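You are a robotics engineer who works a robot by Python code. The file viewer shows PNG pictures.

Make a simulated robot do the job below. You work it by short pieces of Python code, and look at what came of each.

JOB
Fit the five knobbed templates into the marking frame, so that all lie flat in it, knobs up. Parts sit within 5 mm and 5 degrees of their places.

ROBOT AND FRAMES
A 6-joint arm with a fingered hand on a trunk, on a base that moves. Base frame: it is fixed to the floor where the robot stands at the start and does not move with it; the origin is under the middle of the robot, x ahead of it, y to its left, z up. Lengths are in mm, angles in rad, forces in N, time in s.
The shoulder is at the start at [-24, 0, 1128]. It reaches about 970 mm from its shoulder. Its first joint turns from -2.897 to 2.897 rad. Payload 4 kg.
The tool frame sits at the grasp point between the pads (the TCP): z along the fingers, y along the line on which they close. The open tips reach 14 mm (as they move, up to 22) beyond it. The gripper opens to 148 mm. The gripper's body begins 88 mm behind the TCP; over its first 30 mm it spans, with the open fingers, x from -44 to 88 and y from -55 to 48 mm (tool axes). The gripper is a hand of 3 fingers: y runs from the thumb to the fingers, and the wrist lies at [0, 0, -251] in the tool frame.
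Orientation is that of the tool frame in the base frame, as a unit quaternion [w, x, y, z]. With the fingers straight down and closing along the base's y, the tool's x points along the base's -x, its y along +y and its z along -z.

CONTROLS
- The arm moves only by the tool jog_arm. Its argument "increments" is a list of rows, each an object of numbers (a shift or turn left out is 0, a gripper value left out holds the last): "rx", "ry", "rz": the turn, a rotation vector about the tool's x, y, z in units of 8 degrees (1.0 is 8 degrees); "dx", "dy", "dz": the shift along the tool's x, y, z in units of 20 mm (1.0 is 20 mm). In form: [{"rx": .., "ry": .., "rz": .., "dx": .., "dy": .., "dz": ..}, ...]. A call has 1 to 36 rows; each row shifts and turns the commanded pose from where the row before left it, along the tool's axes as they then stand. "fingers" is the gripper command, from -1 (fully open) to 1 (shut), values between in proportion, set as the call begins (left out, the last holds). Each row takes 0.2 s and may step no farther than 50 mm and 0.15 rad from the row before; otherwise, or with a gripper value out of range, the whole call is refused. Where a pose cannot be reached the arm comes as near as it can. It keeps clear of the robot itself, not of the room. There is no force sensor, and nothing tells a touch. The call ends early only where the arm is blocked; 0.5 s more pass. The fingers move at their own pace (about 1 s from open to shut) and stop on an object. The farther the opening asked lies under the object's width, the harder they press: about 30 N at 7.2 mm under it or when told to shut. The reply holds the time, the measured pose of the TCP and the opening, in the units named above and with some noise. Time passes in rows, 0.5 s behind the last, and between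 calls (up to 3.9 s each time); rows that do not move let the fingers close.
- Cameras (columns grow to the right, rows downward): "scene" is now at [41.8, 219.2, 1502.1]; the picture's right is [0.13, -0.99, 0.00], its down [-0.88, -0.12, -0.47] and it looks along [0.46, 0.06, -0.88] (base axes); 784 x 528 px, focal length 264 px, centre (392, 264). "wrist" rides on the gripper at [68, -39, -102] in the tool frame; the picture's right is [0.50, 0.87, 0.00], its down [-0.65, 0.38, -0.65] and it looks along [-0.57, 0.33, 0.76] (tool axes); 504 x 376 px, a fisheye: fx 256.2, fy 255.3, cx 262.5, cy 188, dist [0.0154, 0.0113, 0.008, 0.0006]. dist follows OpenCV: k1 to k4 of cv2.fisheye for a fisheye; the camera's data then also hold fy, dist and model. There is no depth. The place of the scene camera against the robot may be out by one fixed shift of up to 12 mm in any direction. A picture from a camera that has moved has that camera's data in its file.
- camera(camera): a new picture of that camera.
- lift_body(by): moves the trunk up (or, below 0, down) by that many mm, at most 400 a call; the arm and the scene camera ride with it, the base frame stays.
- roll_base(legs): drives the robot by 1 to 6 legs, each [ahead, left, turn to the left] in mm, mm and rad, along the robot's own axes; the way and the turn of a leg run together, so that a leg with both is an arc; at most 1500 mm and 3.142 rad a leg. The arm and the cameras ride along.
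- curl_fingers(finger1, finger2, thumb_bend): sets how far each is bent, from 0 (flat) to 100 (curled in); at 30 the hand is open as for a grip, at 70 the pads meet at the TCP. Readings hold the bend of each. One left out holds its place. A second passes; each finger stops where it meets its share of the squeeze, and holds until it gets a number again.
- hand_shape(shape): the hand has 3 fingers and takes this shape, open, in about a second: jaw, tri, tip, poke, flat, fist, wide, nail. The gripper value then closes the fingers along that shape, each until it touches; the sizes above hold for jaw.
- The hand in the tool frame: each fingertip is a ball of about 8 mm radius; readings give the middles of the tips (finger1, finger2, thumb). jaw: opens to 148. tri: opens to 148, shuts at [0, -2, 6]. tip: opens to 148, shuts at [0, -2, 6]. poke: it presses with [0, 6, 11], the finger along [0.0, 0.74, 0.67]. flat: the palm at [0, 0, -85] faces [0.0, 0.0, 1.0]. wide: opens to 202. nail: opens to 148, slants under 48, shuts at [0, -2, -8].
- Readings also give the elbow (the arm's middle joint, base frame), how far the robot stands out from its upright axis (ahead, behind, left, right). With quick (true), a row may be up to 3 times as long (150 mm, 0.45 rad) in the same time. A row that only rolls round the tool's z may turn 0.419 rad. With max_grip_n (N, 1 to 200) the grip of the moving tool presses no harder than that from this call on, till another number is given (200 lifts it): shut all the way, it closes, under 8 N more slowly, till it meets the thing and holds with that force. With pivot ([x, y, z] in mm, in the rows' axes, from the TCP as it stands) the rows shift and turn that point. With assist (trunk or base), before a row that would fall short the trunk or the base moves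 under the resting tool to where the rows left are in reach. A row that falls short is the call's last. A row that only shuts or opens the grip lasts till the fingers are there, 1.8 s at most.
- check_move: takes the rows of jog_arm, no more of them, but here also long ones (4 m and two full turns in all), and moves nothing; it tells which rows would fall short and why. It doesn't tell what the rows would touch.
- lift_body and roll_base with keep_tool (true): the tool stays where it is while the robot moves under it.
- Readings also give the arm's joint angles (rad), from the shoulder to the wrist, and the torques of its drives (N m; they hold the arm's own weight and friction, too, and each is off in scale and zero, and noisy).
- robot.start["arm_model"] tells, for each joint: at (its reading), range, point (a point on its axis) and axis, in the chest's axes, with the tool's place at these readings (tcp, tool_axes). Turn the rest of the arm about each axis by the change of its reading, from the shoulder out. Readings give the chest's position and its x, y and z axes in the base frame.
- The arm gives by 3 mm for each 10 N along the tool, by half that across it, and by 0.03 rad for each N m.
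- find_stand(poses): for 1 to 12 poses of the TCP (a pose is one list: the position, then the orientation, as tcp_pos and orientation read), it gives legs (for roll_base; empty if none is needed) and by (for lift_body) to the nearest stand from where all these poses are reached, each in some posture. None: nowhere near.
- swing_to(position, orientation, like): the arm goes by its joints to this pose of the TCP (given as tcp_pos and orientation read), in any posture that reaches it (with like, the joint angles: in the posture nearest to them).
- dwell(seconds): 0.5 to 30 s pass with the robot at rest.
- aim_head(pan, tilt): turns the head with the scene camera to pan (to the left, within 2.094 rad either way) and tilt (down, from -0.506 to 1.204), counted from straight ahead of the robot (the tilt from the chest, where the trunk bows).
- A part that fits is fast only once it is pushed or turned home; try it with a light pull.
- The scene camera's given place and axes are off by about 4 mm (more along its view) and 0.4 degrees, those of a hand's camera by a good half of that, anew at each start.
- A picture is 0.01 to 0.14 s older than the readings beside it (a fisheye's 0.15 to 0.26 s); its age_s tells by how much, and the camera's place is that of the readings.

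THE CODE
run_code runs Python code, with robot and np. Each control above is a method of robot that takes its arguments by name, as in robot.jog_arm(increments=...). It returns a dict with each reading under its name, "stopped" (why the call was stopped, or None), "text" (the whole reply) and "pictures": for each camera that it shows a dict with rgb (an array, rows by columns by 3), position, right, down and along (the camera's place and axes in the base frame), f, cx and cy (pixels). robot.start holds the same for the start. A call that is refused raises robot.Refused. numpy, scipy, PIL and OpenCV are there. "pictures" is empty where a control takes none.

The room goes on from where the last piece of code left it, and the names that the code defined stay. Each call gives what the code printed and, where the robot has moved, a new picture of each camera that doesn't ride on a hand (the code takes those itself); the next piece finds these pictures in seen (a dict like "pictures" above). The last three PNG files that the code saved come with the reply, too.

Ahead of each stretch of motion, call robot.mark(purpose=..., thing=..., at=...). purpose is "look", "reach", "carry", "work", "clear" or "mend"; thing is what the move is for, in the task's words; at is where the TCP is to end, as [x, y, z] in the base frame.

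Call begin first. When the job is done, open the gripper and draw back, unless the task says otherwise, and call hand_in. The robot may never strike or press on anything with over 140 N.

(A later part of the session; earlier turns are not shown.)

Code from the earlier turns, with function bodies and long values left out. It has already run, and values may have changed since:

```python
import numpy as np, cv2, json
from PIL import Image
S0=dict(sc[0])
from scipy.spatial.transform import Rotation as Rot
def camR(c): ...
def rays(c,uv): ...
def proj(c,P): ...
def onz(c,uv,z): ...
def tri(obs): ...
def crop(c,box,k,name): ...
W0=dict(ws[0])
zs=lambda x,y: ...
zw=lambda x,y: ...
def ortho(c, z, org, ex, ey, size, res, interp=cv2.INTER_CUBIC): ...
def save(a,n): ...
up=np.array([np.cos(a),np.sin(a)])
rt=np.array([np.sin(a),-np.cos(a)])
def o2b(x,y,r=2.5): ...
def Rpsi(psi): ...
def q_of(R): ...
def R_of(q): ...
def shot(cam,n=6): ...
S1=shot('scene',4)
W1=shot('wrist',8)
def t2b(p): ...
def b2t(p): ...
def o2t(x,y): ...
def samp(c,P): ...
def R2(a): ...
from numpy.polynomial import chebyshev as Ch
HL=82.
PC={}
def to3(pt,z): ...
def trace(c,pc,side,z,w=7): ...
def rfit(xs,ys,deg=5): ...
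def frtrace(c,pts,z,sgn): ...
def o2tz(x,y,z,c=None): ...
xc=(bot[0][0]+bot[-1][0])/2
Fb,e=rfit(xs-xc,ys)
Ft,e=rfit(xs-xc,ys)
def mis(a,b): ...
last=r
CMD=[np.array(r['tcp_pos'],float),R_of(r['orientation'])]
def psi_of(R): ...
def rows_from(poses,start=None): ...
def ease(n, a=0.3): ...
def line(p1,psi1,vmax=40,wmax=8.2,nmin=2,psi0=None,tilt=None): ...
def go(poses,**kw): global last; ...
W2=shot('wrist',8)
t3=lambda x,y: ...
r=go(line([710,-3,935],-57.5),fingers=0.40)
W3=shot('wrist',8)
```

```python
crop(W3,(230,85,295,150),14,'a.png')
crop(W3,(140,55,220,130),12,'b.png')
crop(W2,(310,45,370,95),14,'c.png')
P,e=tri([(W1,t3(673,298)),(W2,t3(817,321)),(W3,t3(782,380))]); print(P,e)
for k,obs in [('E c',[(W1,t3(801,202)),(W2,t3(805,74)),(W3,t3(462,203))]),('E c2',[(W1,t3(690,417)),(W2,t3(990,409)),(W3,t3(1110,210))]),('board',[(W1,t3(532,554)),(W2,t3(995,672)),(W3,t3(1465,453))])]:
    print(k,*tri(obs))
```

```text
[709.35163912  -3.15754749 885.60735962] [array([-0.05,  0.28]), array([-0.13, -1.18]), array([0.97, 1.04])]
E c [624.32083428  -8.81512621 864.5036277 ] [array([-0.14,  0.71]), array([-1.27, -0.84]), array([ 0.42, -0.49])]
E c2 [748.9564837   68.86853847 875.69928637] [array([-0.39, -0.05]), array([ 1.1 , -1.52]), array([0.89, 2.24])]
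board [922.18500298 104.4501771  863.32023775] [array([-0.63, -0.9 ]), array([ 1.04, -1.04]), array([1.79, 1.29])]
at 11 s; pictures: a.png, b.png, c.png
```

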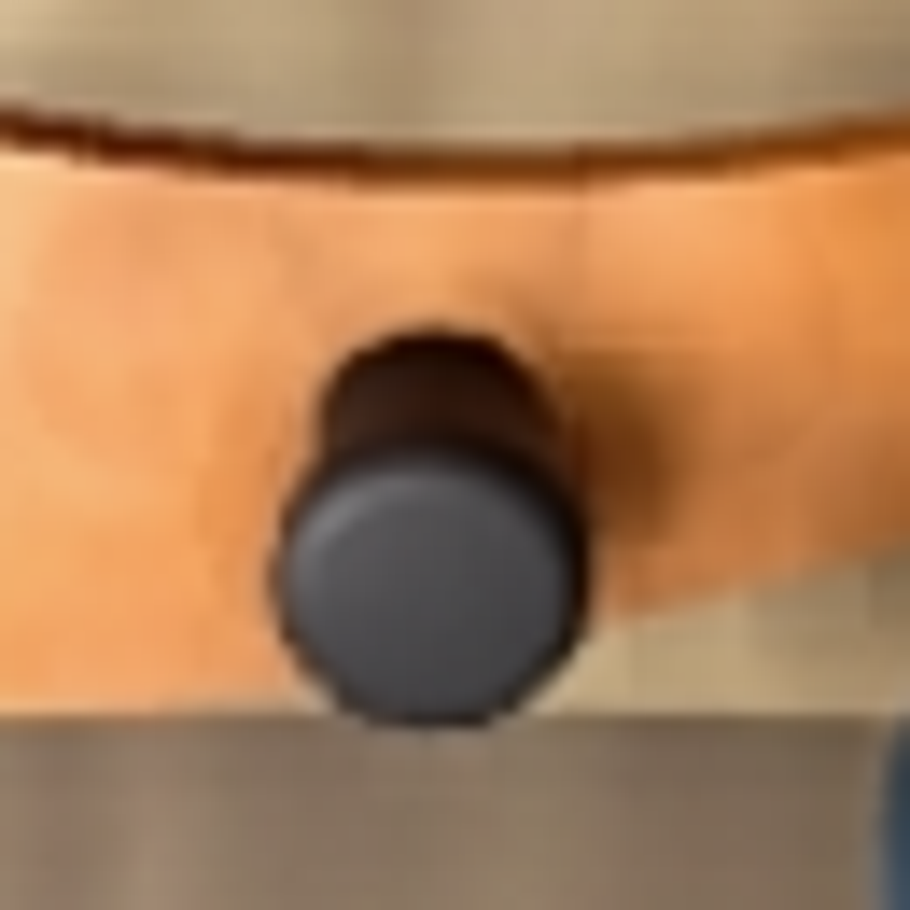

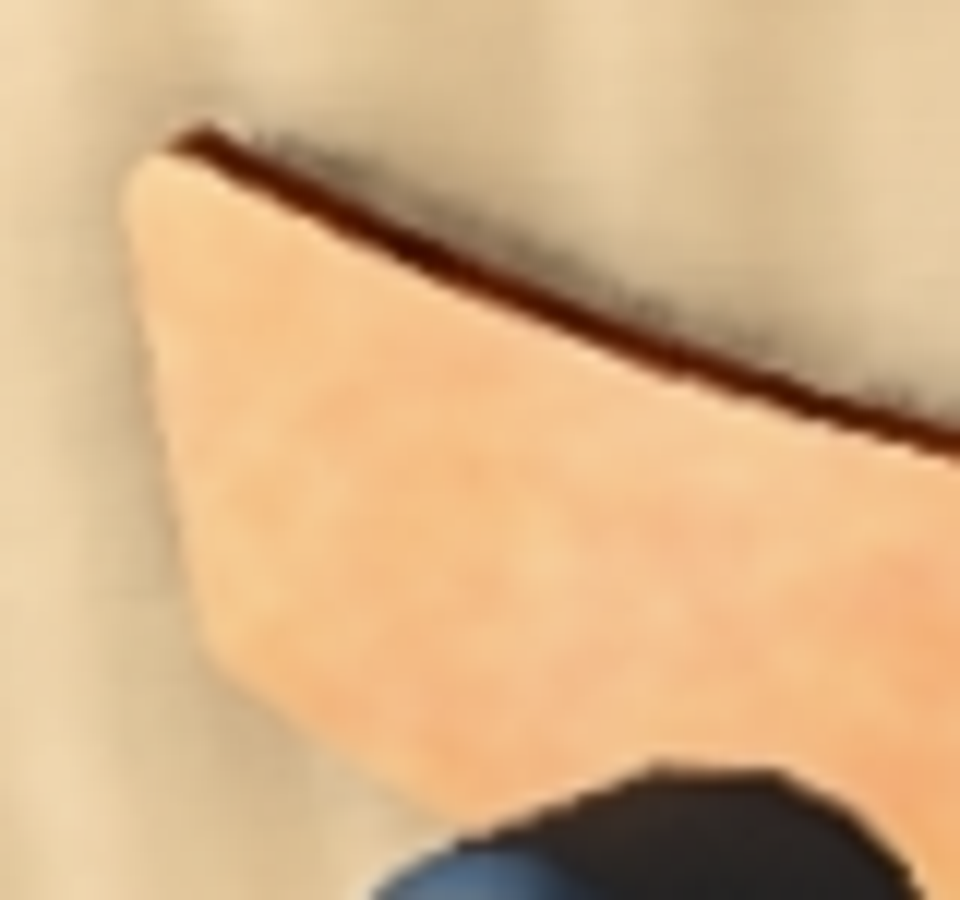

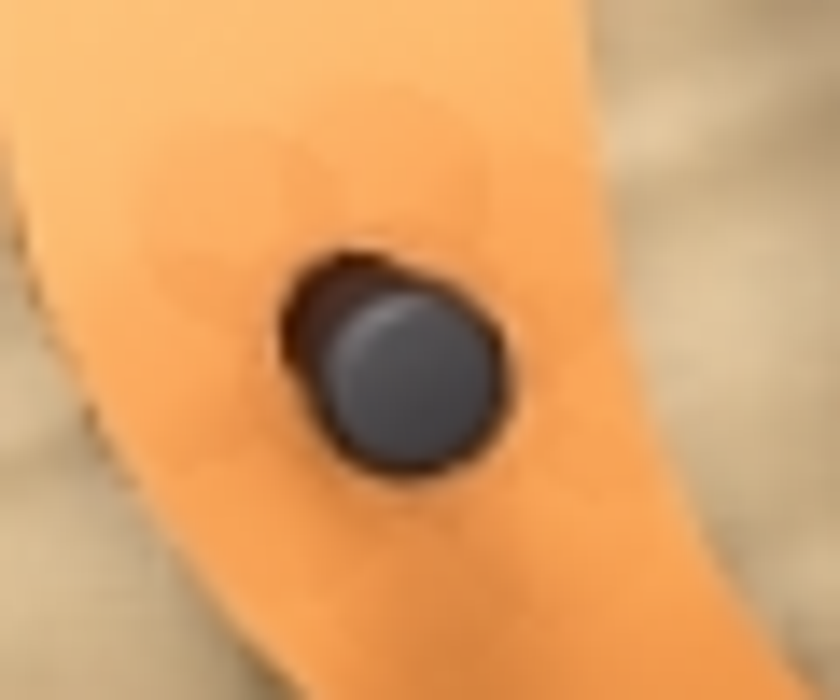

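```python
src=r'''
import numpy as np
from scipy.special import erf
from scipy.ndimage import map_coordinates, spline_filter
TB=np.array([[rt[0],up[0],0],[rt[1],up[1],0],[0,0,1.]])   # table -> base
def rv(w): return Rot.from_rotvec(np.radians(w)).as_matrix()
def camfix(P,name):
    c=IM[name]; e=P['cam:'+c['kind']]; n=P['img:'+name]
    R=c['R0']; pos=c['position']+R@(e[:3]+n[:3]); R=R@rv(e[3:]+n[3:])
    return pos,R
def camdict(P,name):
    c=dict(IM[name]); pos,R=camfix(P,name); c['position']=pos; c['right'],c['down'],c['along']=R.T; return c
def pj(P,name,X):
    c=IM[name]; pos,R=camfix(P,name); q=(X@TB.T-pos)@R
    if c['kind']=='wrist':
        r=np.hypot(q[:,0],q[:,1]); t=np.arctan2(r,q[:,2]); k=c['dist']; t2=t*t
        s=t*(1+t2*(k[0]+t2*(k[1]+t2*(k[2]+t2*k[3]))))/np.maximum(r,1e-9)
        return np.stack([c['cx']+c['f']*q[:,0]*s,c['cy']+c['fy']*q[:,1]*s],1)
    return np.stack([c['cx']+c['f']*q[:,0]/q[:,2],c['cy']+c['f']*q[:,1]/q[:,2]],1)
def addimg(name,c,kind,sig=None):
    c=dict(c); c['kind']=kind; c['R0']=camR(c); c['sp']=[spline_filter(c['rgb'][...,k].astype(float)) for k in range(3)]
    IM[name]=c; P['img:'+name]=np.zeros(6)
    PRI['img:'+name]=(np.zeros(6),np.array(sig or [.6,.6,.6,.15,.15,.15]))
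def sam(name,uv):
    sh=uv.shape[:-1]; uv=uv.reshape(-1,2)-.5
    return np.stack([map_coordinates(s,[uv[:,1],uv[:,0]],order=3,mode='nearest',prefilter=False) for s in IM[name]['sp']],-1).reshape(*sh,3)
def pose(P,inst):
    v=P['pose:'+inst]
    if inst.endswith('@t'): return np.array([v[0],v[1],P['zb'][0]+P['t'][0]]),rv([0,0,v[2]])
    if inst=='F': return np.array([v[0],v[1],P['zf'][1]]),rv([0,0,v[2]])
    if inst=='Bd': return np.array([v[0],v[1],P['zb'][0]]),rv([0,0,v[2]])
    if '@f' in inst: return np.array([v[0],v[1],P['zf'][0]+P['t'][0]]),rv([0,0,v[2]])
    return v[:3],rv([v[3],v[4],0])@rv([0,0,v[5]])
def local(P,inst,part,s):
    # returns local points (top edge), outward normal of the solid, depth of the side wall
    o=np.ones_like(s); z=0*s
    if inst=='Bd':
        a,b=P['bd']/2; h=0.
        d={'n':(a*s,-b*o,z,-o),'f':(a*s,b*o,z,o),'l':(-a*o,b*s,-o,z),'r':(a*o,b*s,o,z)}[part]
    elif inst=='F':
        W=P['W'][0]/2; l,r,n,f=P['fo']; h=P['zf'][1]-P['zf'][0]
        if part in('lo','hi'):
            co=P['F'+part]; x=s*HL; sg=1 if part=='lo' else -1; g=Ch.chebval(s,Ch.chebder(co))/HL
            d=(x,Ch.chebval(s,co),-g*sg,sg*o)
        elif part in('L','R'):
            sg=-1 if part=='L' else 1; d=(sg*W*o,s*80-15,-sg*o,z)
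        else:
            h=P['zf'][1]-P['zb'][0]
            d={'n':(s*100,n*o,z,-o),'f':(s*100,f*o,z,o),'l':(l*o,s*125,-o,z),'r':(r*o,s*125,o,z)}[part]
    else:
        k=inst[0]; h=P['t'][0]
        if part in('lo','hi'):
            co=P[k+part]; sg=-1 if part=='lo' else 1; g=Ch.chebval(s,Ch.chebder(co))/HL
            d=(s*HL,Ch.chebval(s,co),-g*sg,sg*o)
        elif part in('L','R'):
            sg=-1 if part=='L' else 1; a=Ch.chebval(sg,P[k+'lo']); b=Ch.chebval(sg,P[k+'hi'])
            d=(sg*P['L'][0]/2*o,(a+b)/2+s*(b-a)/2,sg*o,z)
        elif part in('head','stem'):
            rr=P['knob'][0 if part=='head' else 1]; z=o*(P['knob'][2] if part=='head' else 0); h=0
            d=(P[k+'kn'][0]+rr*np.cos(s),P[k+'kn'][1]+rr*np.sin(s),np.cos(s),np.sin(s))
    N=np.stack([d[2],d[3],0*s],1); N/=np.linalg.norm(N,axis=1)[:,None]
    return np.stack([d[0],d[1],z],1),N,h
def world(P,inst,part,s):
    X,N,h=local(P,inst,part,s); p,R=pose(P,inst); return X@R.T+p,N@R.T,-R[:,2]*h
def deps(name,inst,part):
    d=['cam:'+IM[name]['kind'],'img:'+name,'pose:'+inst]
    if inst=='Bd': return d+['bd','zb']
    if inst=='F': return d+['zf','zb']+(['F'+part] if part in('lo','hi') else ['W'] if part in 'LR' else ['fo'])
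    k=inst[0]; d+=['t']+(['zb'] if inst.endswith('@t') else ['zf'] if '@f' in inst else [])
    return d+([k+part] if part in('lo','hi') else ['L'] if part in('L','R') else ['knob',k+'kn'])
def parts(inst):
    if inst=='Bd': return {p:np.linspace(-.95,.95,30) for p in 'nflr'}
    if inst=='F': return {**{p:np.linspace(-.95,.95,40) for p in('lo','hi')},**{p:np.linspace(-.95,.95,24) for p in('L','R','n','f','l','r')}}
    return {**{p:np.linspace(-.94,.94,48) for p in('lo','hi')},**{p:np.linspace(-.6,.6,7) for p in 'LR'},'head':np.linspace(0,2*np.pi,25)[:-1],'stem':np.linspace(0,2*np.pi,25)[:-1]}
def orange(c): return (c[...,0]>120)&(c[...,0]-c[...,2]>0.36*c[...,0])&(c[...,1]<0.86*c[...,0])&(c[...,1]>0.40*c[...,0])
def robotcol(c): return (c[...,2]>c[...,0]*1.18+4)|(c[...,1]>c[...,0]*1.06+3)
def measure(name,inst,rng=2.0,only=None):
    out=[]; c=IM[name]; H,Wd=c['rgb'].shape[:2]; cp=camfix(P,name)[0]@TB
    for part,s in parts(inst).items():
        if only and part not in only: continue
        X,N,D=world(P,inst,part,s); Tn=np.cross([0,0,1],N)
        u=pj(P,name,X); tg=pj(P,name,X+.1*Tn)-u; tg/=np.linalg.norm(tg,axis=1)[:,None]
        n=np.stack([tg[:,1],-tg[:,0]],1); n*=np.sign(((pj(P,name,X+.1*N)-u)*n).sum(1))[:,None]
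        w=np.maximum(((pj(P,name,X+D)-u)*n).sum(1),0)
        ok=(u[:,0]>7)&(u[:,0]<Wd-7)&(u[:,1]>7)&(u[:,1]<H-7)
        if part in('head','stem'):
            v=X-cp; v/=np.linalg.norm(v,axis=1)[:,None]; hv=np.linalg.norm(v[:,:2],axis=1); cs=(v*N).sum(1)/hv
            ok&=(cs>-0.05) if part=='head' else (cs<-0.45)&(hv>0.3)
            if c['kind']=='scene' or np.linalg.norm(X[0]-cp)>330: continue
        if 'mask' in c:
            ui=np.clip(u.astype(int),0,[Wd-1,H-1]); ok&=~c['mask'][ui[:,1],ui[:,0]]
        res=[]
        for i in np.nonzero(ok)[0]:
            offs=np.arange(-rng,rng+.01,.25); m=2.75
            tt=np.arange(-rng-m,rng+m+w[i]+.01,.25)
            pr=sam(name,u[i]+tt[:,None,None]*n[i]+np.array([-1,0,1.])[None,:,None]*tg[i]*(0.5 if part in('head','stem') else 1)).mean(1)
            nw=len(tt)-len(offs)+1; x=tt[:nw]+rng
            sg=0.55*np.sqrt(2); s1=.5+.5*erf(x/sg); s2=.5+.5*erf((x-w[i])/sg)
            three=w[i]>0.35
            A=np.stack([1-s1,s1-s2,s2],1) if three else np.stack([1-s1,s1],1)
            win=np.stack([pr[j:j+nw] for j in range(len(offs))])
            Ar=A; lam=0
            if three:   # weak prior: side is about 0.4 of the top colour
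                lam=0.5 if w[i]<2 else 0.05; Ar=np.vstack([A,lam*np.array([-.4,1,0])]); win=np.concatenate([win,np.zeros((len(offs),1,3))],1)
            co=np.einsum('kn,onc->okc',np.linalg.pinv(Ar),win); e=((np.einsum('nk,okc->onc',Ar,co)-win)**2).sum((1,2))
            tot=((win[:,:nw]-win[:,:nw].mean(1,keepdims=True))**2).sum((1,2))+nw*30
            q=(e+nw*30)/tot
            ci,cb=co[:,0],co[:,-1]
            if part in('head','stem'): good=(ci.max(1)<110)&(cb[:,0]>ci[:,0]+45)
            elif inst=='F': good=(ci[:,0]>ci[:,2]*1.25)&(ci[:,0]<200)&(ci[:,0]>40)&~orange(cb)&(cb.max(1)>60)
            elif inst=='Bd': good=(ci[:,0]>cb[:,0]+15)&~orange(ci)&(cb[:,0]>70)
            else: good=orange(ci)&(cb.max(1)>45)&(((ci[:,0]-ci[:,2])/ci[:,0]-(cb[:,0]-cb[:,2])/np.maximum(cb[:,0],1)>0.05)|(ci[:,0]-cb[:,0]>45))
            good&=~robotcol(cb)
            j=q.argmin()
            if not good[j] or j==0 or j==len(offs)-1 or q[j]>0.25: continue
            dj=.5*(q[j-1]-q[j+1])/(q[j-1]-2*q[j]+q[j+1])
            sig=0.2+q[j]*1.2+(0.2 if 0.2<w[i]<1.8 else 0)
            if inst=='Bd' or (inst=='F' and part in 'nflr'): sig*=2
            res.append((s[i],*(u[i]+n[i]*(offs[j]+.25*dj)),*n[i],sig))
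        if res: out.append((name,inst,part,np.array(res)))
    return out
def resid(P,g):
    name,inst,part,a=g; X,_,_=world(P,inst,part,a[:,0])
    return ((pj(P,name,X)-a[:,1:3])*a[:,3:5]).sum(1)/a[:,5]
def solve(G,free=None,it=4,cov=False,c0=1.5):
    keys=sorted({k for g in G for k in deps(*g[:3])}); keys=[k for k in keys if free is None or free(k)]
    ix={}; n=0
    for k in keys: ix[k]=np.arange(n,n+len(P[k])); n+=len(P[k])
    for _ in range(it):
        Hs=np.eye(n)*1e-4; b=np.zeros(n)
        for k in keys:
            if k in PRI: m,s=PRI[k]; Hs[ix[k],ix[k]]+=1/s**2; b[ix[k]]+=(P[k]-m)/s**2
        for g in G:
            ks=[k for k in deps(*g[:3]) if k in ix]
            if not ks: continue
            r=resid(P,g); J=[]
            for k in ks:
                for j in range(len(P[k])):
                    P[k][j]+=1e-3; J.append((resid(P,g)-r)/1e-3); P[k][j]-=1e-3
            J=np.array(J).T; w=0.35/(1+(r/c0)**2); ii=np.concatenate([ix[k] for k in ks])
            Hs[np.ix_(ii,ii)]+=J.T@(J*w[:,None]); b[ii]+=J.T@(r*w)
        d=-np.linalg.solve(Hs,b)
        for k in keys: P[k]+=d[ix[k]]
    if cov:
        sd=np.sqrt(np.diag(np.linalg.inv(Hs))); return {k:sd[ix[k]] for k in keys}
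def overlay(name,insts,fn,box=None,k=3,G=None):
    c=IM[name]; H,Wd=c['rgb'].shape[:2]; box=box or (0,0,Wd,H)
    im=cv2.resize(np.clip(c['rgb'][box[1]:box[3],box[0]:box[2]],0,255).astype(np.uint8),None,fx=k,fy=k,interpolation=cv2.INTER_CUBIC)
    f=lambda u:np.clip(((u-box[:2])*k-.5)*16,-1e6,1e6).astype(np.int32)
    for inst in insts:
        for part,s in parts(inst).items():
            s=np.linspace(0,2*np.pi,40) if part in('head','stem') else np.linspace(-1,1,40)
            cv2.polylines(im,[f(pj(P,name,world(P,inst,part,s)[0]))],False,(0,255,255),1,cv2.LINE_AA,4)
    for g in G or []:
        if g[0]==name:
            for u,r in zip(f(g[3][:,1:3]),resid(P,g)): cv2.circle(im,tuple(int(v) for v in u),24,(0,200,0) if abs(r)<2 else (255,0,255),-1,cv2.LINE_AA,4)
    Image.fromarray(im).save(fn)
def report(G):
    d={}
    for g in G: d.setdefault(g[0],[]).append(resid(P,g)*g[3][:,5])
    print({k:(len(np.concatenate(v)),round(float(np.median(np.abs(np.concatenate(v)))),2)) for k,v in d.items()})
'''
exec(src)
IM={};P={};PRI={}
P['cam:wrist']=np.zeros(6); PRI['cam:wrist']=(np.zeros(6),np.array([2.5,2.5,3,.3,.3,.3]))
P['cam:scene']=np.zeros(6); PRI['cam:scene']=(np.zeros(6),np.array([8,8,9,.5,.5,.5]))
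for n_,c,kd in[('S1',S1,'scene'),('W1',W1,'wrist'),('W2',W2,'wrist'),('W3',W3,'wrist')]: addimg(n_,c,kd)
addimg('W0',W0,'wrist',[3,3,3,.4,.4,.4]); addimg('S0',S0,'scene',[3,3,3,.4,.4,.4])
P['zb']=np.array([859.]);P['t']=np.array([4.]);PRI['t']=(np.array([4.]),np.array([.3]))
P['L']=np.array([163.]);P['W']=np.array([164.]);P['zf']=np.array([869.,875.]);PRI['zf']=(np.array([869.,875.]),np.array([8.,8.]))
P['knob']=np.array([7.5,6.,21.])
for k,pc in PC.items():
    P['pose:'+k+'@t']=np.r_[pc['p'],np.degrees(pc['th'])]; P[k+'lo']=pc['lo'].copy(); P[k+'hi']=pc['hi'].copy(); P[k+'kn']=pc['kn'].copy()
    PRI[k+'kn']=(pc['kn'].copy(),np.array([3.,.05]))
    for sd in('lo','hi'): PRI[k+sd]=(np.r_[pc[sd][:4],0,0,0],np.array([20,20,20,20,1.5,1,.4]))
yc=(Fb[0]+Ft[0])/2
P['pose:F']=np.array([xc,yc,0.]); P['Flo']=Fb.copy(); P['Flo'][0]-=yc; P['Fhi']=Ft.copy(); P['Fhi'][0]-=yc
PRI['Flo']=(np.r_[P['Flo'][:4],0,0,0],np.array([.05,20,20,20,1.5,1,.4])); PRI['Fhi']=(np.r_[P['Fhi'][:4],0,0,0],np.array([20,20,20,20,1.5,1,.4]))
a_=o2tz(470,1043,875); b_=o2tz(990,360,875); P['fo']=np.array([a_[0]-xc,b_[0]-xc,a_[1]-yc,b_[1]-yc])
a_=o2tz(40,1113,859); b_=o2tz(1394,47,859); P['pose:Bd']=np.r_[(a_+b_)/2,0.]; P['bd']=b_-a_
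print(P['fo'],P['bd'])
TI=[k+'@t' for k in 'ABCDE']+['F','Bd']
G=[g for i in TI for g in measure('S1',i,2.0)]
overlay('S1',TI,'a.png',(365,165,605,325),6,G)
overlay('W1',TI,'b.png',None,3)
```

```text
[-102.08376816  101.69189189 -133.02418813  134.62730382] [544.13835338 428.39843774]
at 11 s; pictures: a.png, b.png
```

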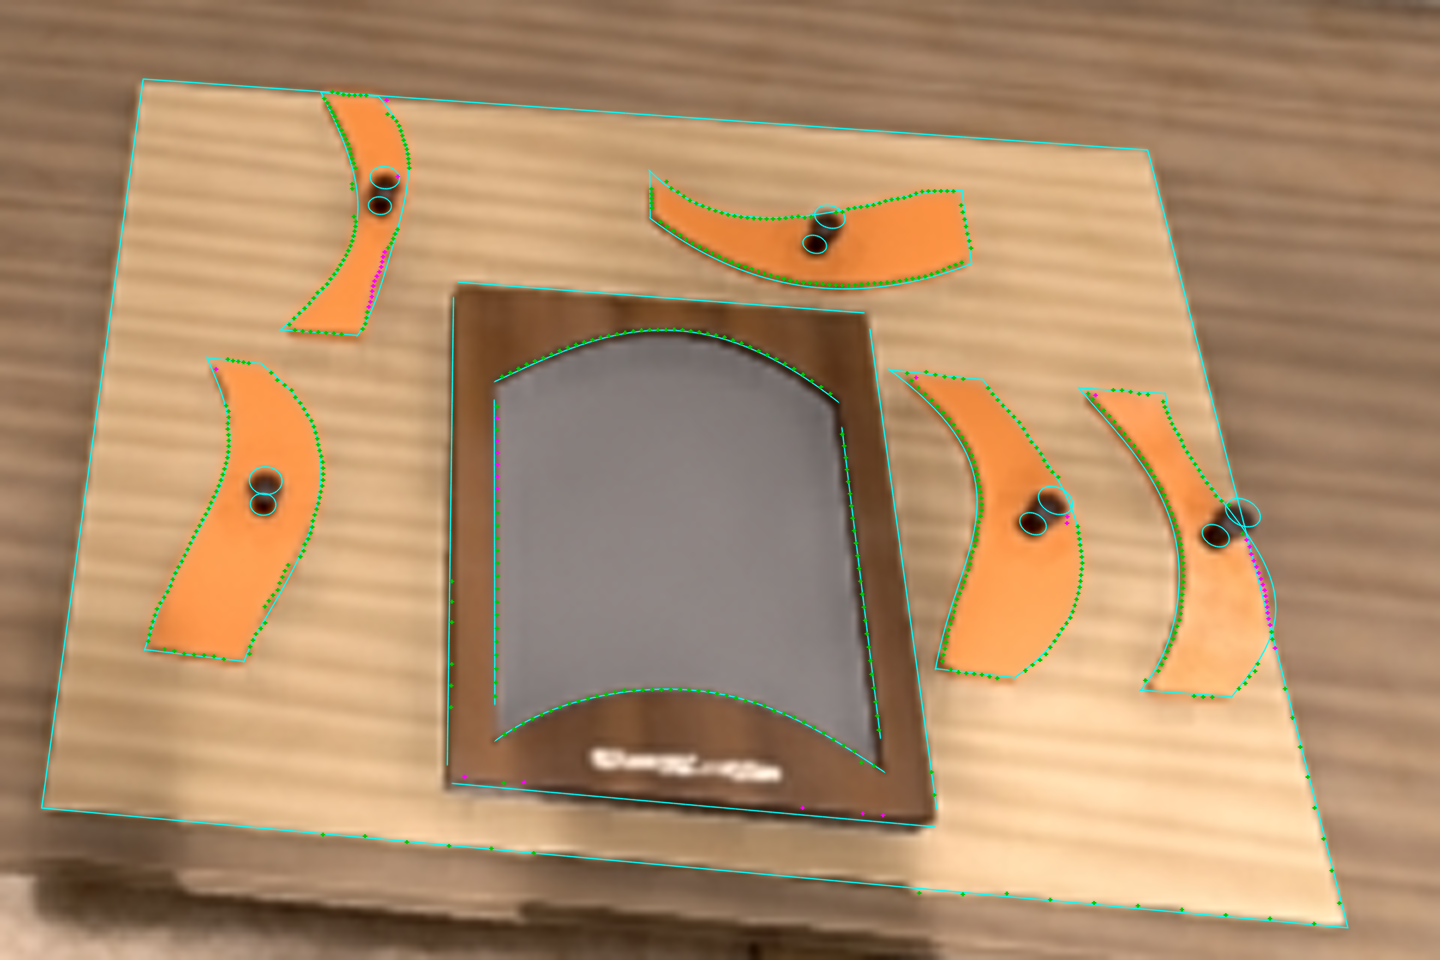

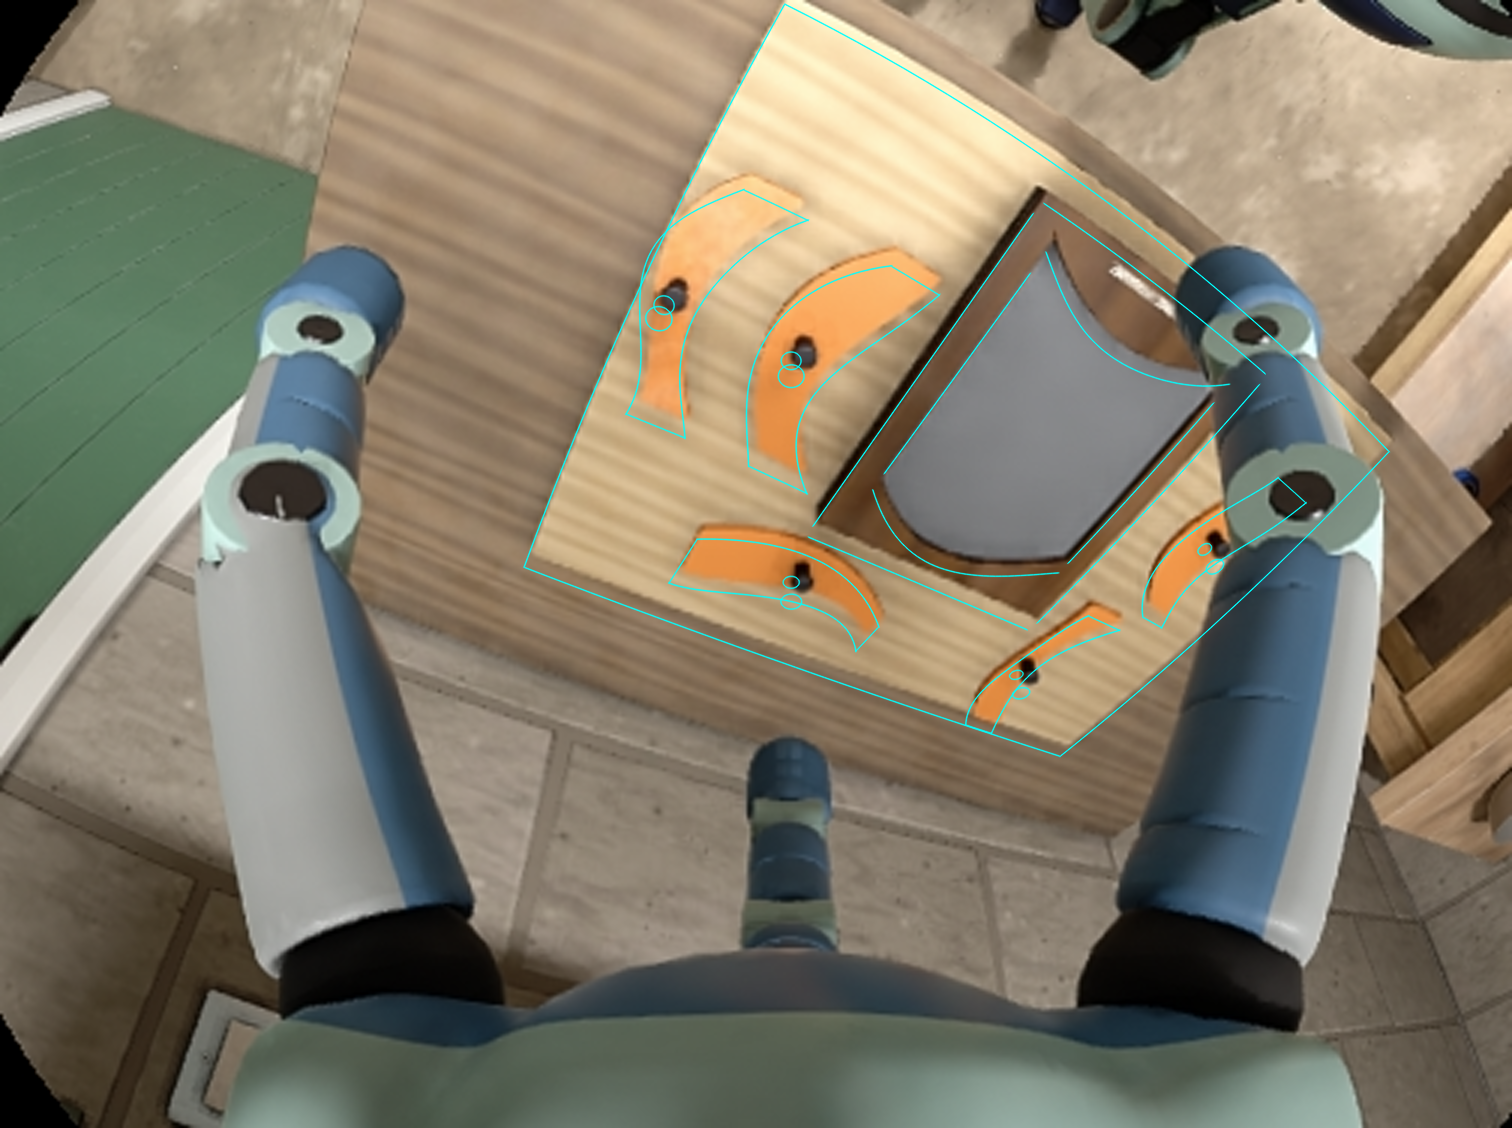

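```python
src=src.replace("&~orange(cb)&","&~strong(cb)&").replace("&~orange(ci)&","&~strong(ci)&")+'''
def strong(c): return (c[...,0]>170)&(c[...,0]-c[...,2]>0.52*c[...,0])&(c[...,1]<0.72*c[...,0])
'''
exec(src)
sh=np.array([-11.,-8.,0])
for i in TI: P['pose:'+i][:2]+=b2t(sh)
P['cam:scene'][:3]=IM['S1']['R0'].T@sh
use={'S1':TI,'W1':TI,'W2':['C@t','D@t','E@t','F','Bd'],'W3':['C@t','D@t','E@t','Bd']}
import time; t0=time.time()
for rng in(5,3,2):
    G=[g for n_ in use for i in use[n_] for g in measure(n_,i,rng if n_!='S1' else 2)]
    sd=solve(G,cov=True); report(G)
use['W0']=TI; use['S0']=TI
for rng in(3,2):
    G0=[g for n_ in('W0','S0') for i in TI for g in measure(n_,i,rng)]
    solve(G0,free=lambda k:k.startswith('img:'))
for rng in(2,1.5):
    G=[g for n_ in use for i in use[n_] for g in measure(n_,i,rng)]
    sd=solve(G,cov=True); report(G)
print(time.time()-t0)
np.set_printoptions(suppress=True,linewidth=160,precision=2)
for k in P: print(k,P[k],sd.get(k))
overlay('W1',TI,'a.png',(160,0,480,260),5,G); overlay('W2',use['W2'],'b.png',(170,0,504,230),4,G); overlay('W3',use['W3'],'c.png',(60,0,504,170),4,G)
```

```text
{'S1': (834, 0.1), 'W1': (718, 0.11), 'W2': (333, 0.12), 'W3': (179, 0.12)}
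{'S1': (832, 0.1), 'W1': (766, 0.09), 'W2': (387, 0.1), 'W3': (193, 0.16)}
{'S1': (833, 0.1), 'W1': (773, 0.09), 'W2': (400, 0.08), 'W3': (193, 0.09)}
{'S1': (832, 0.09), 'W1': (772, 0.1), 'W2': (401, 0.09), 'W3': (197, 0.09), 'W0': (616, 0.13), 'S0': (826, 0.09)}
{'S1': (833, 0.09), 'W1': (769, 0.1), 'W2': (398, 0.08), 'W3': (201, 0.08), 'W0': (612, 0.13), 'S0': (829, 0.09)}
29.744402408599854
cam:wrist [ 0.61 -0.97 -1.94  0.13 -0.01 -0.17] [0.77 1.7  1.97 0.11 0.16 0.17]
cam:scene [ 2.99  6.66  1.21 -0.27 -0.01  0.1 ] [2.39 2.38 3.22 0.16 0.19 0.22]
img:S1 [-0.03 -0.01  0.02 -0.02  0.01  0.01] [0.59 0.59 0.59 0.14 0.14 0.14]
img:W1 [ 0.25  0.19  0.77 -0.03 -0.18  0.3 ] [0.56 0.55 0.53 0.11 0.1  0.09]
img:W2 [-1.08 -0.1  -1.24  0.07  0.28 -0.43] [0.46 0.47 0.43 0.1  0.1  0.09]
img:W3 [ 0.86 -0.19  0.37 -0.04 -0.09  0.06] [0.55 0.54 0.52 0.13 0.11 0.09]
img:W0 [ 0.14  1.16  0.61  0.2  -0.15  0.22] [1.49 1.06 1.29 0.12 0.12 0.1 ]
img:S0 [ 1.14  1.22 -0.43 -0.01 -0.04 -0.01] [1.7  1.64 1.22 0.16 0.16 0.14]
zb [856.15] [2.68]
t [4.78] [0.22]
L [160.57] [0.6]
W [161.1] [0.61]
zf [869.   874.35] [7.97 2.66]
knob [ 7.96  6.   19.54] [0.12 0.17 0.57]
pose:A@t [-14.62 764.61 -89.17] [13.85  2.22  2.6 ]
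Alo [-26.48  -5.74 -15.45  -0.18  -0.25   0.71   0.15] [13.74  4.19  0.66  0.59  0.49  0.39  0.28]
Ahi [ 3.39 -5.33 -8.48  4.02  0.16 -0.23 -0.06] [13.73  3.34  0.6   0.42  0.41  0.33  0.27]
Akn [-3.78  0.  ] None
pose:B@t [-63.33 580.34 -93.86] [13.81  2.41  3.11]
Blo [-32.19  -5.24  -8.32   4.     0.25  -0.12  -0.05] [13.74  4.72  0.6   0.49  0.45  0.33  0.26]
Bhi [  9.98   2.48 -14.78   5.51  -0.12   0.18  -0.07] [13.74  3.59  0.79  0.66  0.54  0.38  0.28]
Bkn [-0.99  0.  ] None
pose:C@t [ 206.98  764.37 -179.31] [ 1.3  13.79  1.1 ]
Clo [-28.92   5.72 -11.46  -5.13   0.45   0.09   0.23] [13.74  1.73  0.45  0.34  0.34  0.27  0.24]
Chi [ 11.27  -6.87 -15.71  -1.    -0.06  -0.09   0.12] [13.74  1.33  0.45  0.38  0.35  0.29  0.23]
Ckn [-2.52  0.  ] None
pose:D@t [291.09 602.49 -94.53] [0.77 1.25 1.51]
Dlo [-37.09   2.69 -14.68   5.77  -0.1    0.21   0.03] [0.34 2.42 0.53 0.41 0.36 0.21 0.18]
Dhi [  3.23   3.74 -18.9   -1.57  -0.05   0.04   0.01] [0.29 1.5  0.39 0.34 0.25 0.13 0.12]
Dkn [-0.11 -0.  ] [0.98 0.05]
pose:E@t [373.66 603.77 -89.91] [0.67 0.82 0.8 ]
Elo [-29.68   0.03 -15.51   0.     0.04  -0.     0.06] [0.25 1.23 0.27 0.2  0.2  0.11 0.12]
Ehi [  3.12   4.66 -11.71  -5.35   0.09   0.27   0.09] [0.25 0.96 0.3  0.23 0.22 0.14 0.14]
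Ekn [ 0.02 -0.  ] [0.4  0.05]
pose:F [123.59 578.44  -0.01] [1.18 1.21 0.22]
Flo [-95.41   0.35 -15.84   0.03  -0.15   0.11   0.01] [0.05 0.57 0.53 0.41 0.38 0.25 0.22]
Fhi [ 93.09   3.12 -18.86  -1.99  -0.1   -0.01  -0.03] [0.8  0.54 0.51 0.44 0.41 0.28 0.23]
fo [-100.45  100.15 -129.14  131.37] [0.5  0.4  0.51 0.79]
pose:Bd [123.53 636.38   0.04] [1.29 1.34 0.21]
bd [540.69 420.66] [1.92 1.54]
at 11 s; pictures: a.png, b.png, c.png
```

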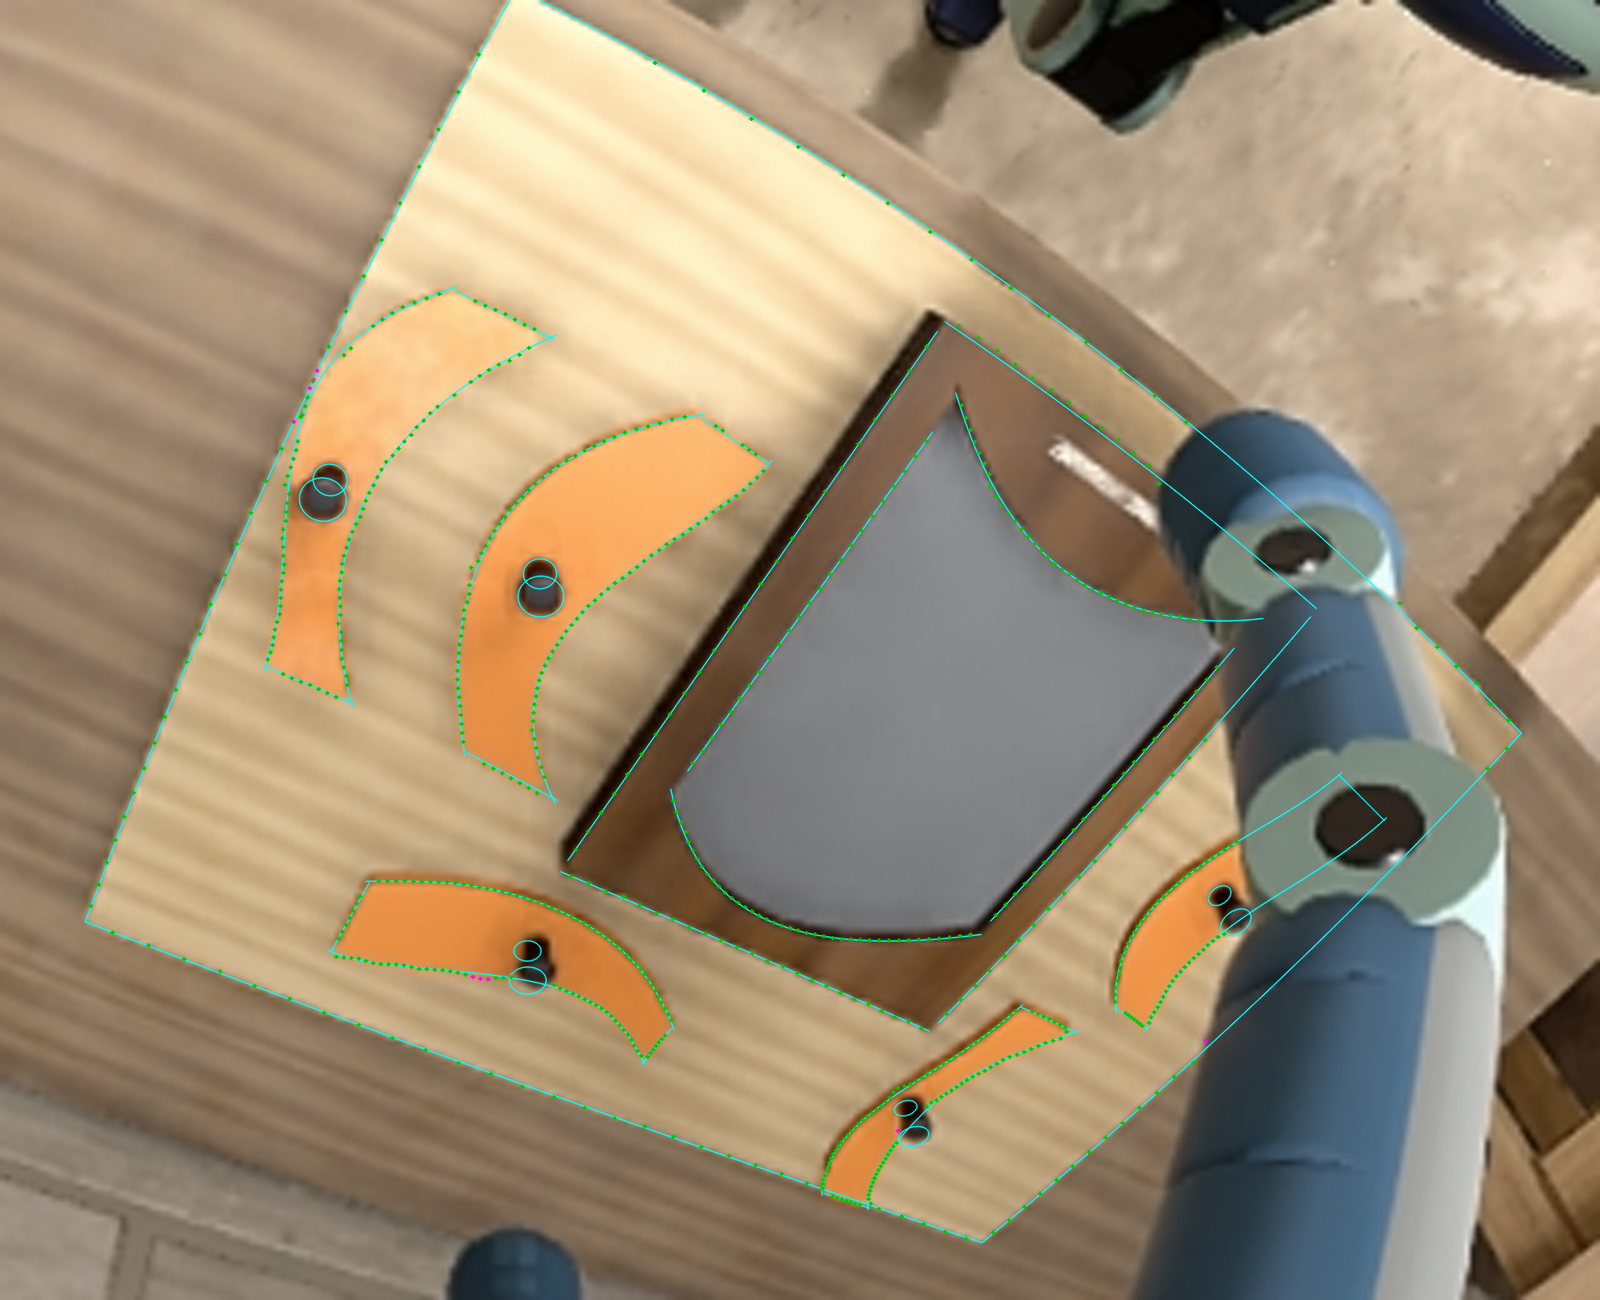

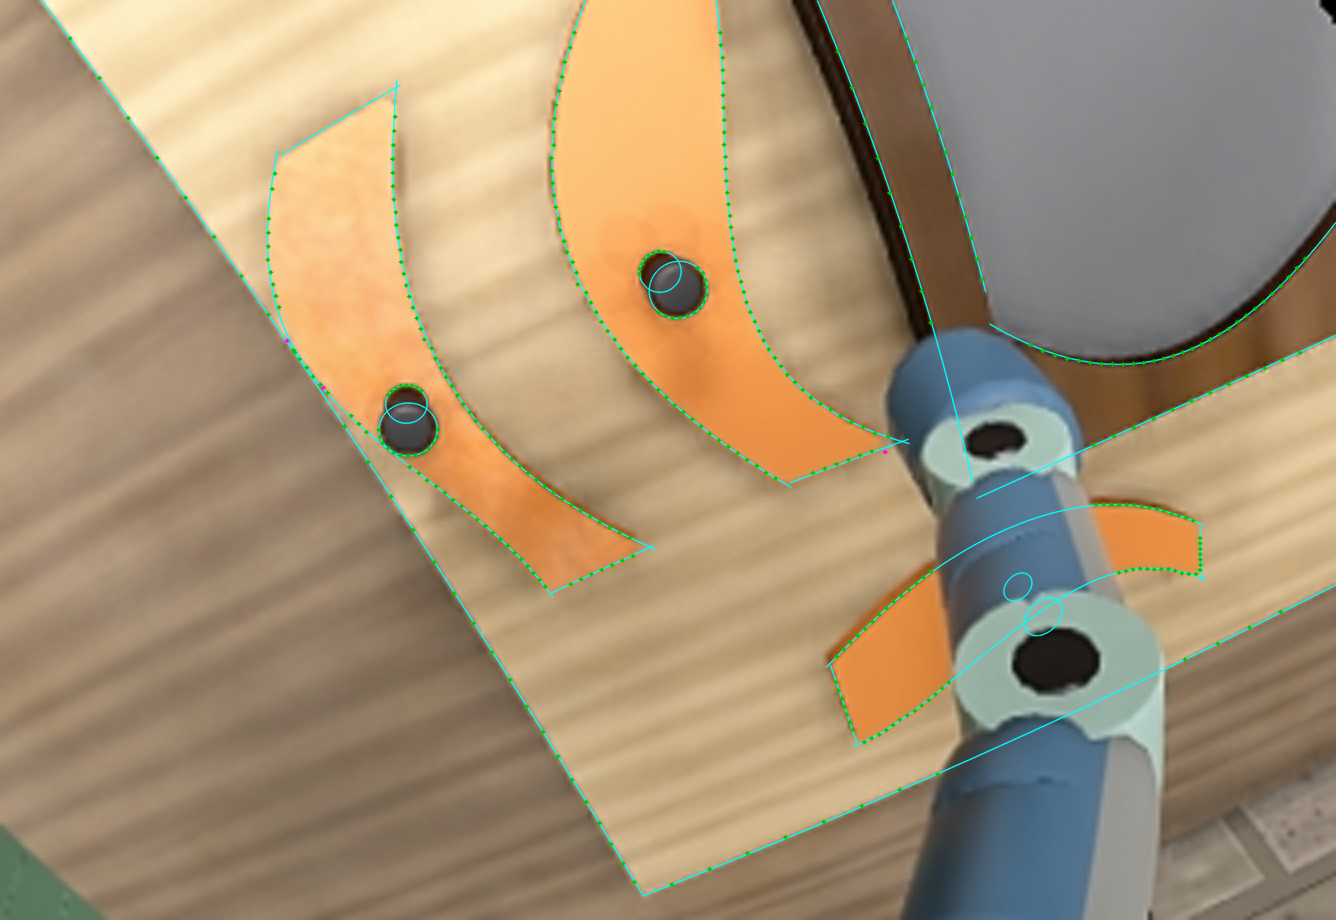

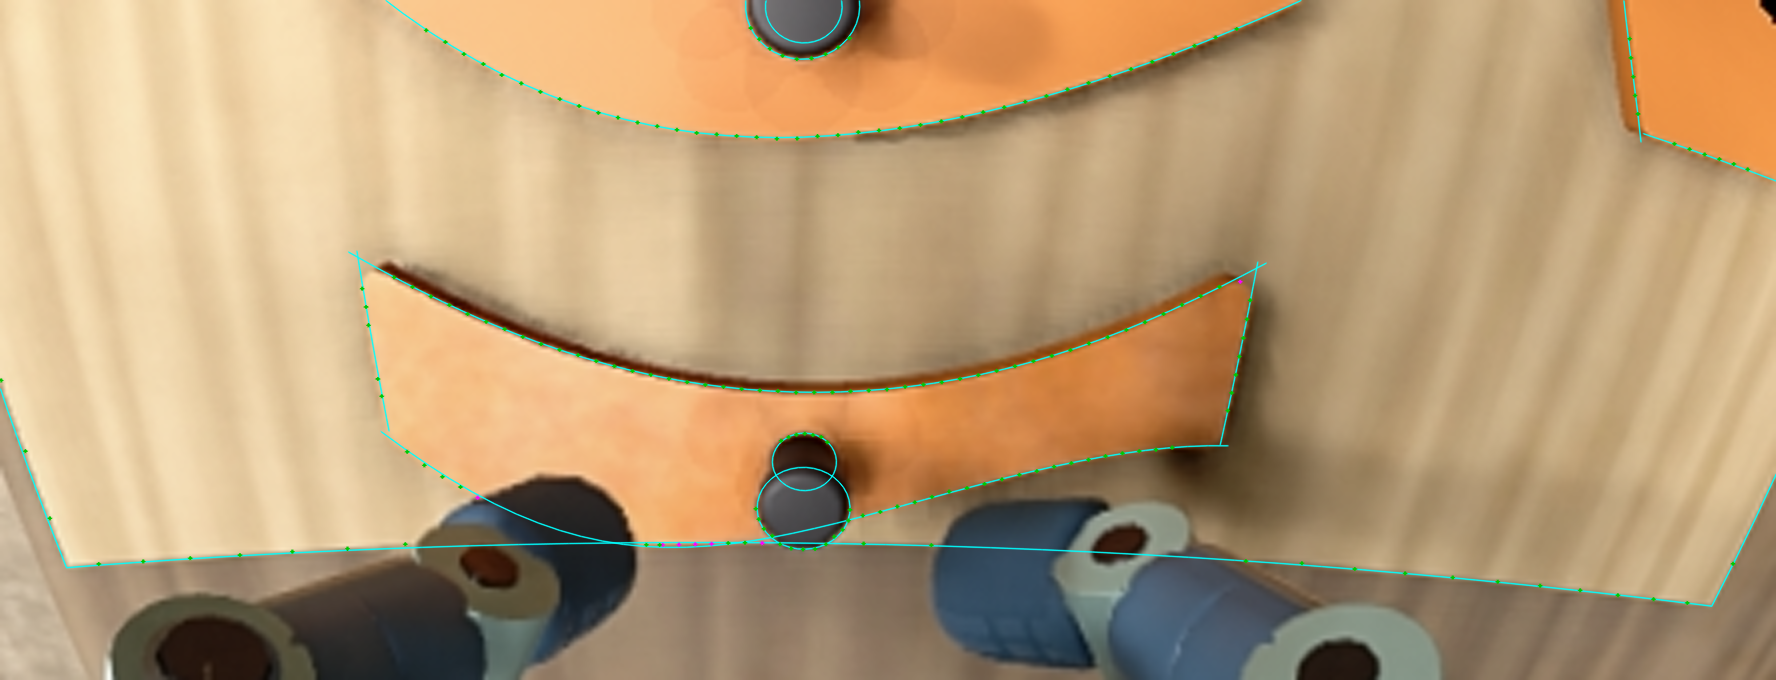

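```python
W3b=shot('wrist',8); print(W3b['position'],W3['position'],W3b['along']-W3['along'],W3b['age_s'], np.abs(W3b['rgb']-W3['rgb']).mean())
addimg('W3b',W3b,'wrist'); P['img:W3b']=P['img:W3'].copy()
g=[g for i in use['W3'] for g in measure('W3b',i,2)]; solve(g,free=lambda k:k=='img:W3b'); print(P['img:W3b'],P['img:W3'])
def knob(P,inst,h=0):
    p,R=pose(P,inst); return TB@(p+R@np.r_[P[inst[0]+'kn'],h])
print(knob(P,'E@t'),knob(P,'E@t',P['knob'][2]))
print(last['text'])
# fingertips as the model camera sees them
Rm=R_of(last['orientation']); tips=np.array(last['tcp_pos'])+Rm.apply(np.array(last['fingertips']))
im=cv2.resize(W3['rgb'].astype(np.uint8),None,fx=3,fy=3,interpolation=cv2.INTER_CUBIC)
for col,c in(((255,255,0),W3),((0,255,255),camdict(P,'W3'))):
  for tp in tips:
    v=tp-c['position']; v/=np.linalg.norm(v); a=np.cross(v,[0,0,1]); a/=np.linalg.norm(a); b=np.cross(v,a)
    th=np.linspace(0,2*np.pi,40)[:,None]; u=proj(c,tp+8*(a*np.cos(th)+b*np.sin(th)))
    cv2.polylines(im,[((u*3-.5)*16).astype(np.int32)],True,col,1,cv2.LINE_AA,4)
Image.fromarray(im[300:800,450:1150]).resize((1400,1000),Image.BICUBIC).save('a.png')
```

```text
[ 667.8   63.6 1037.8] [ 667.8   63.6 1037.8] [0. 0. 0.] 0.223 0.35462663
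[ 0.83 -0.22  0.39 -0.05 -0.07  0.06] [ 0.86 -0.19  0.37 -0.04 -0.09  0.06]
[710.02  -3.14 860.94] [710.02  -3.14 880.48]
clock: 11.0
tcp_pos: [711.0, -2.7, 935.5]
orientation: [0.001, 0.692, 0.722, 0.0]
gripper_width: 43.1
shape: jaw
bend: [63.0, 63.0, 58.0]
fingertips: [[20.6, 11.4, 4.4], [-19.8, 11.5, 3.8], [0.1, -27.5, 5.1]]
joint angles: [0.433, 0.529, 0.0, 1.709, 0.075, 0.785, -0.009]
joint torques: [1.28, -18.12, 0.47, -9.25, 0.05, 0.05, 0.05]
elbow: [441.1, -13.1, 1406.2]
joints allow a turn about the tool's z of: [2.967, -2.967]
trunk travel left (down, up): [-277.0, 39.0]
robot x, y, heading: [208.1, -37.2, 0.521]
stands out: [518.0, 276.0, 339.0, 283.0]
chest position: [159.6, -65.3, 1132.1]
chest axes: [[0.8632, 0.4881, -0.1294], [-0.4922, 0.8705, 0.0], [0.1127, 0.0637, 0.9916]]
head pan, tilt: [0.131, 1.086]
at 11 s; pictures: a.png
```

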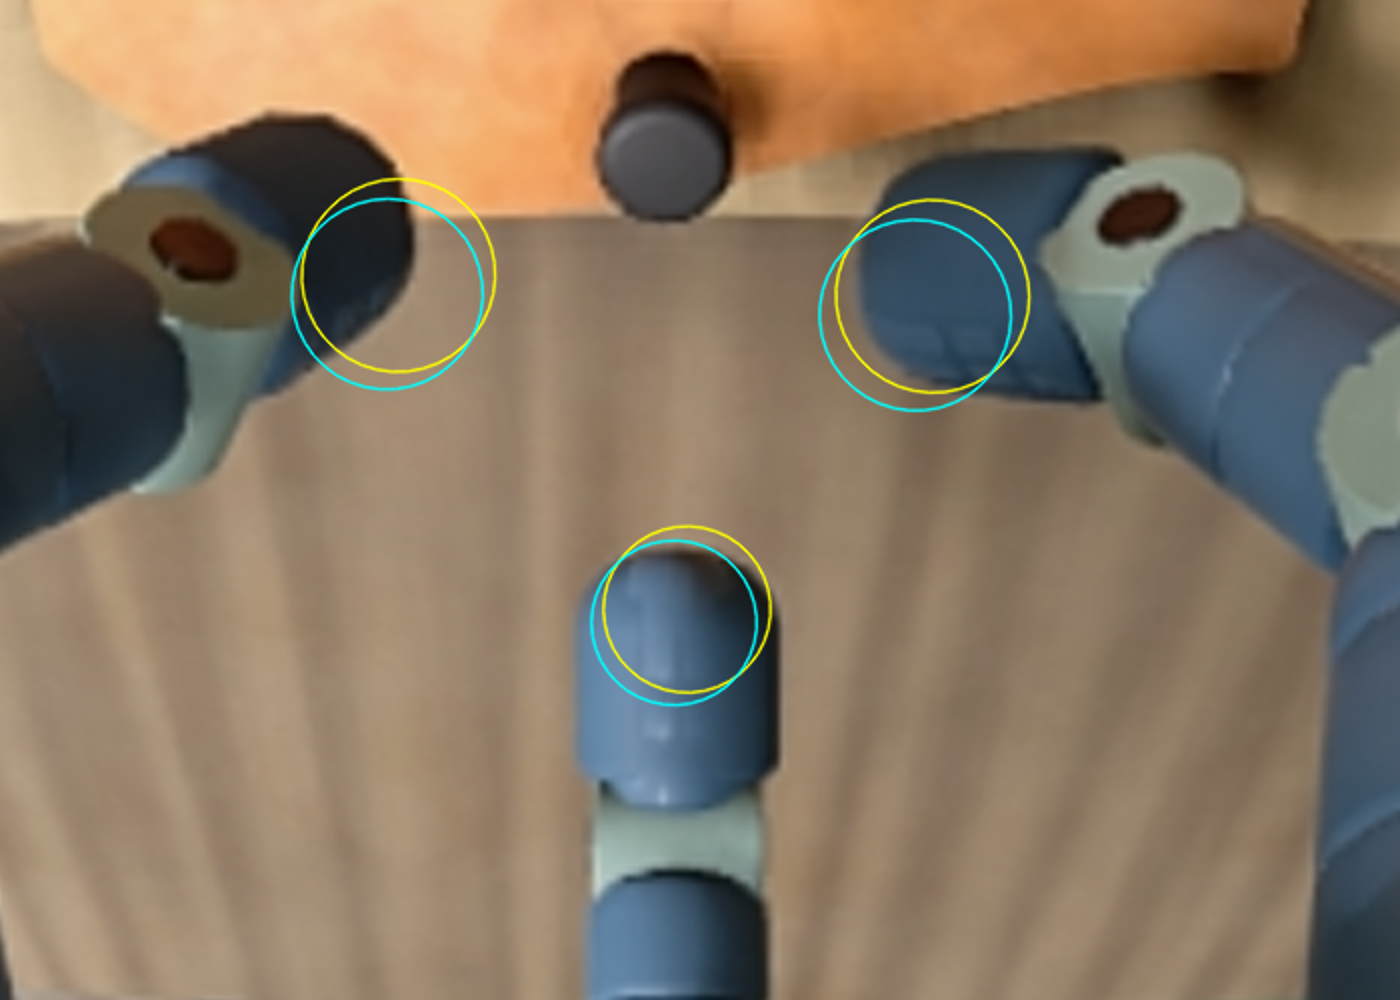

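```python
LOG={}
def wshot(name,n=8):
    c=shot('wrist',n); addimg(name,c,'wrist',[.7,.7,.7,.2,.2,.2]); LOG[name]=dict(cmd=(CMD[0].copy(),CMD[1]),r=last); return c
robot.mark(purpose='reach',thing='first template (outer right), by its knob',at=[712.2,-3,878.5])
r=go(line([712.2,-3.0,878.5],-58.3,vmax=18))
W4=wshot('W4'); crop(W4,(60,30,460,300),4,'w.png')
```

```text
t 12.3 tcp [714.1, -2.0, 879.5] err [1.9 1.  1. ] rot err deg [ 0.08 -0.08  0.08] psi -58.22 w 43.2 q [0.428, 0.634, 0.0, 1.71, 0.086, 0.681, -0.009] tips [[25.8, 14.9, 6.3], [-25.9, 14.6, 5.2], [-0.3, -30.2, 6.0]] chest [159.5, -65.2, 1132.1]
at 12 s; pictures: scene, w.png
```

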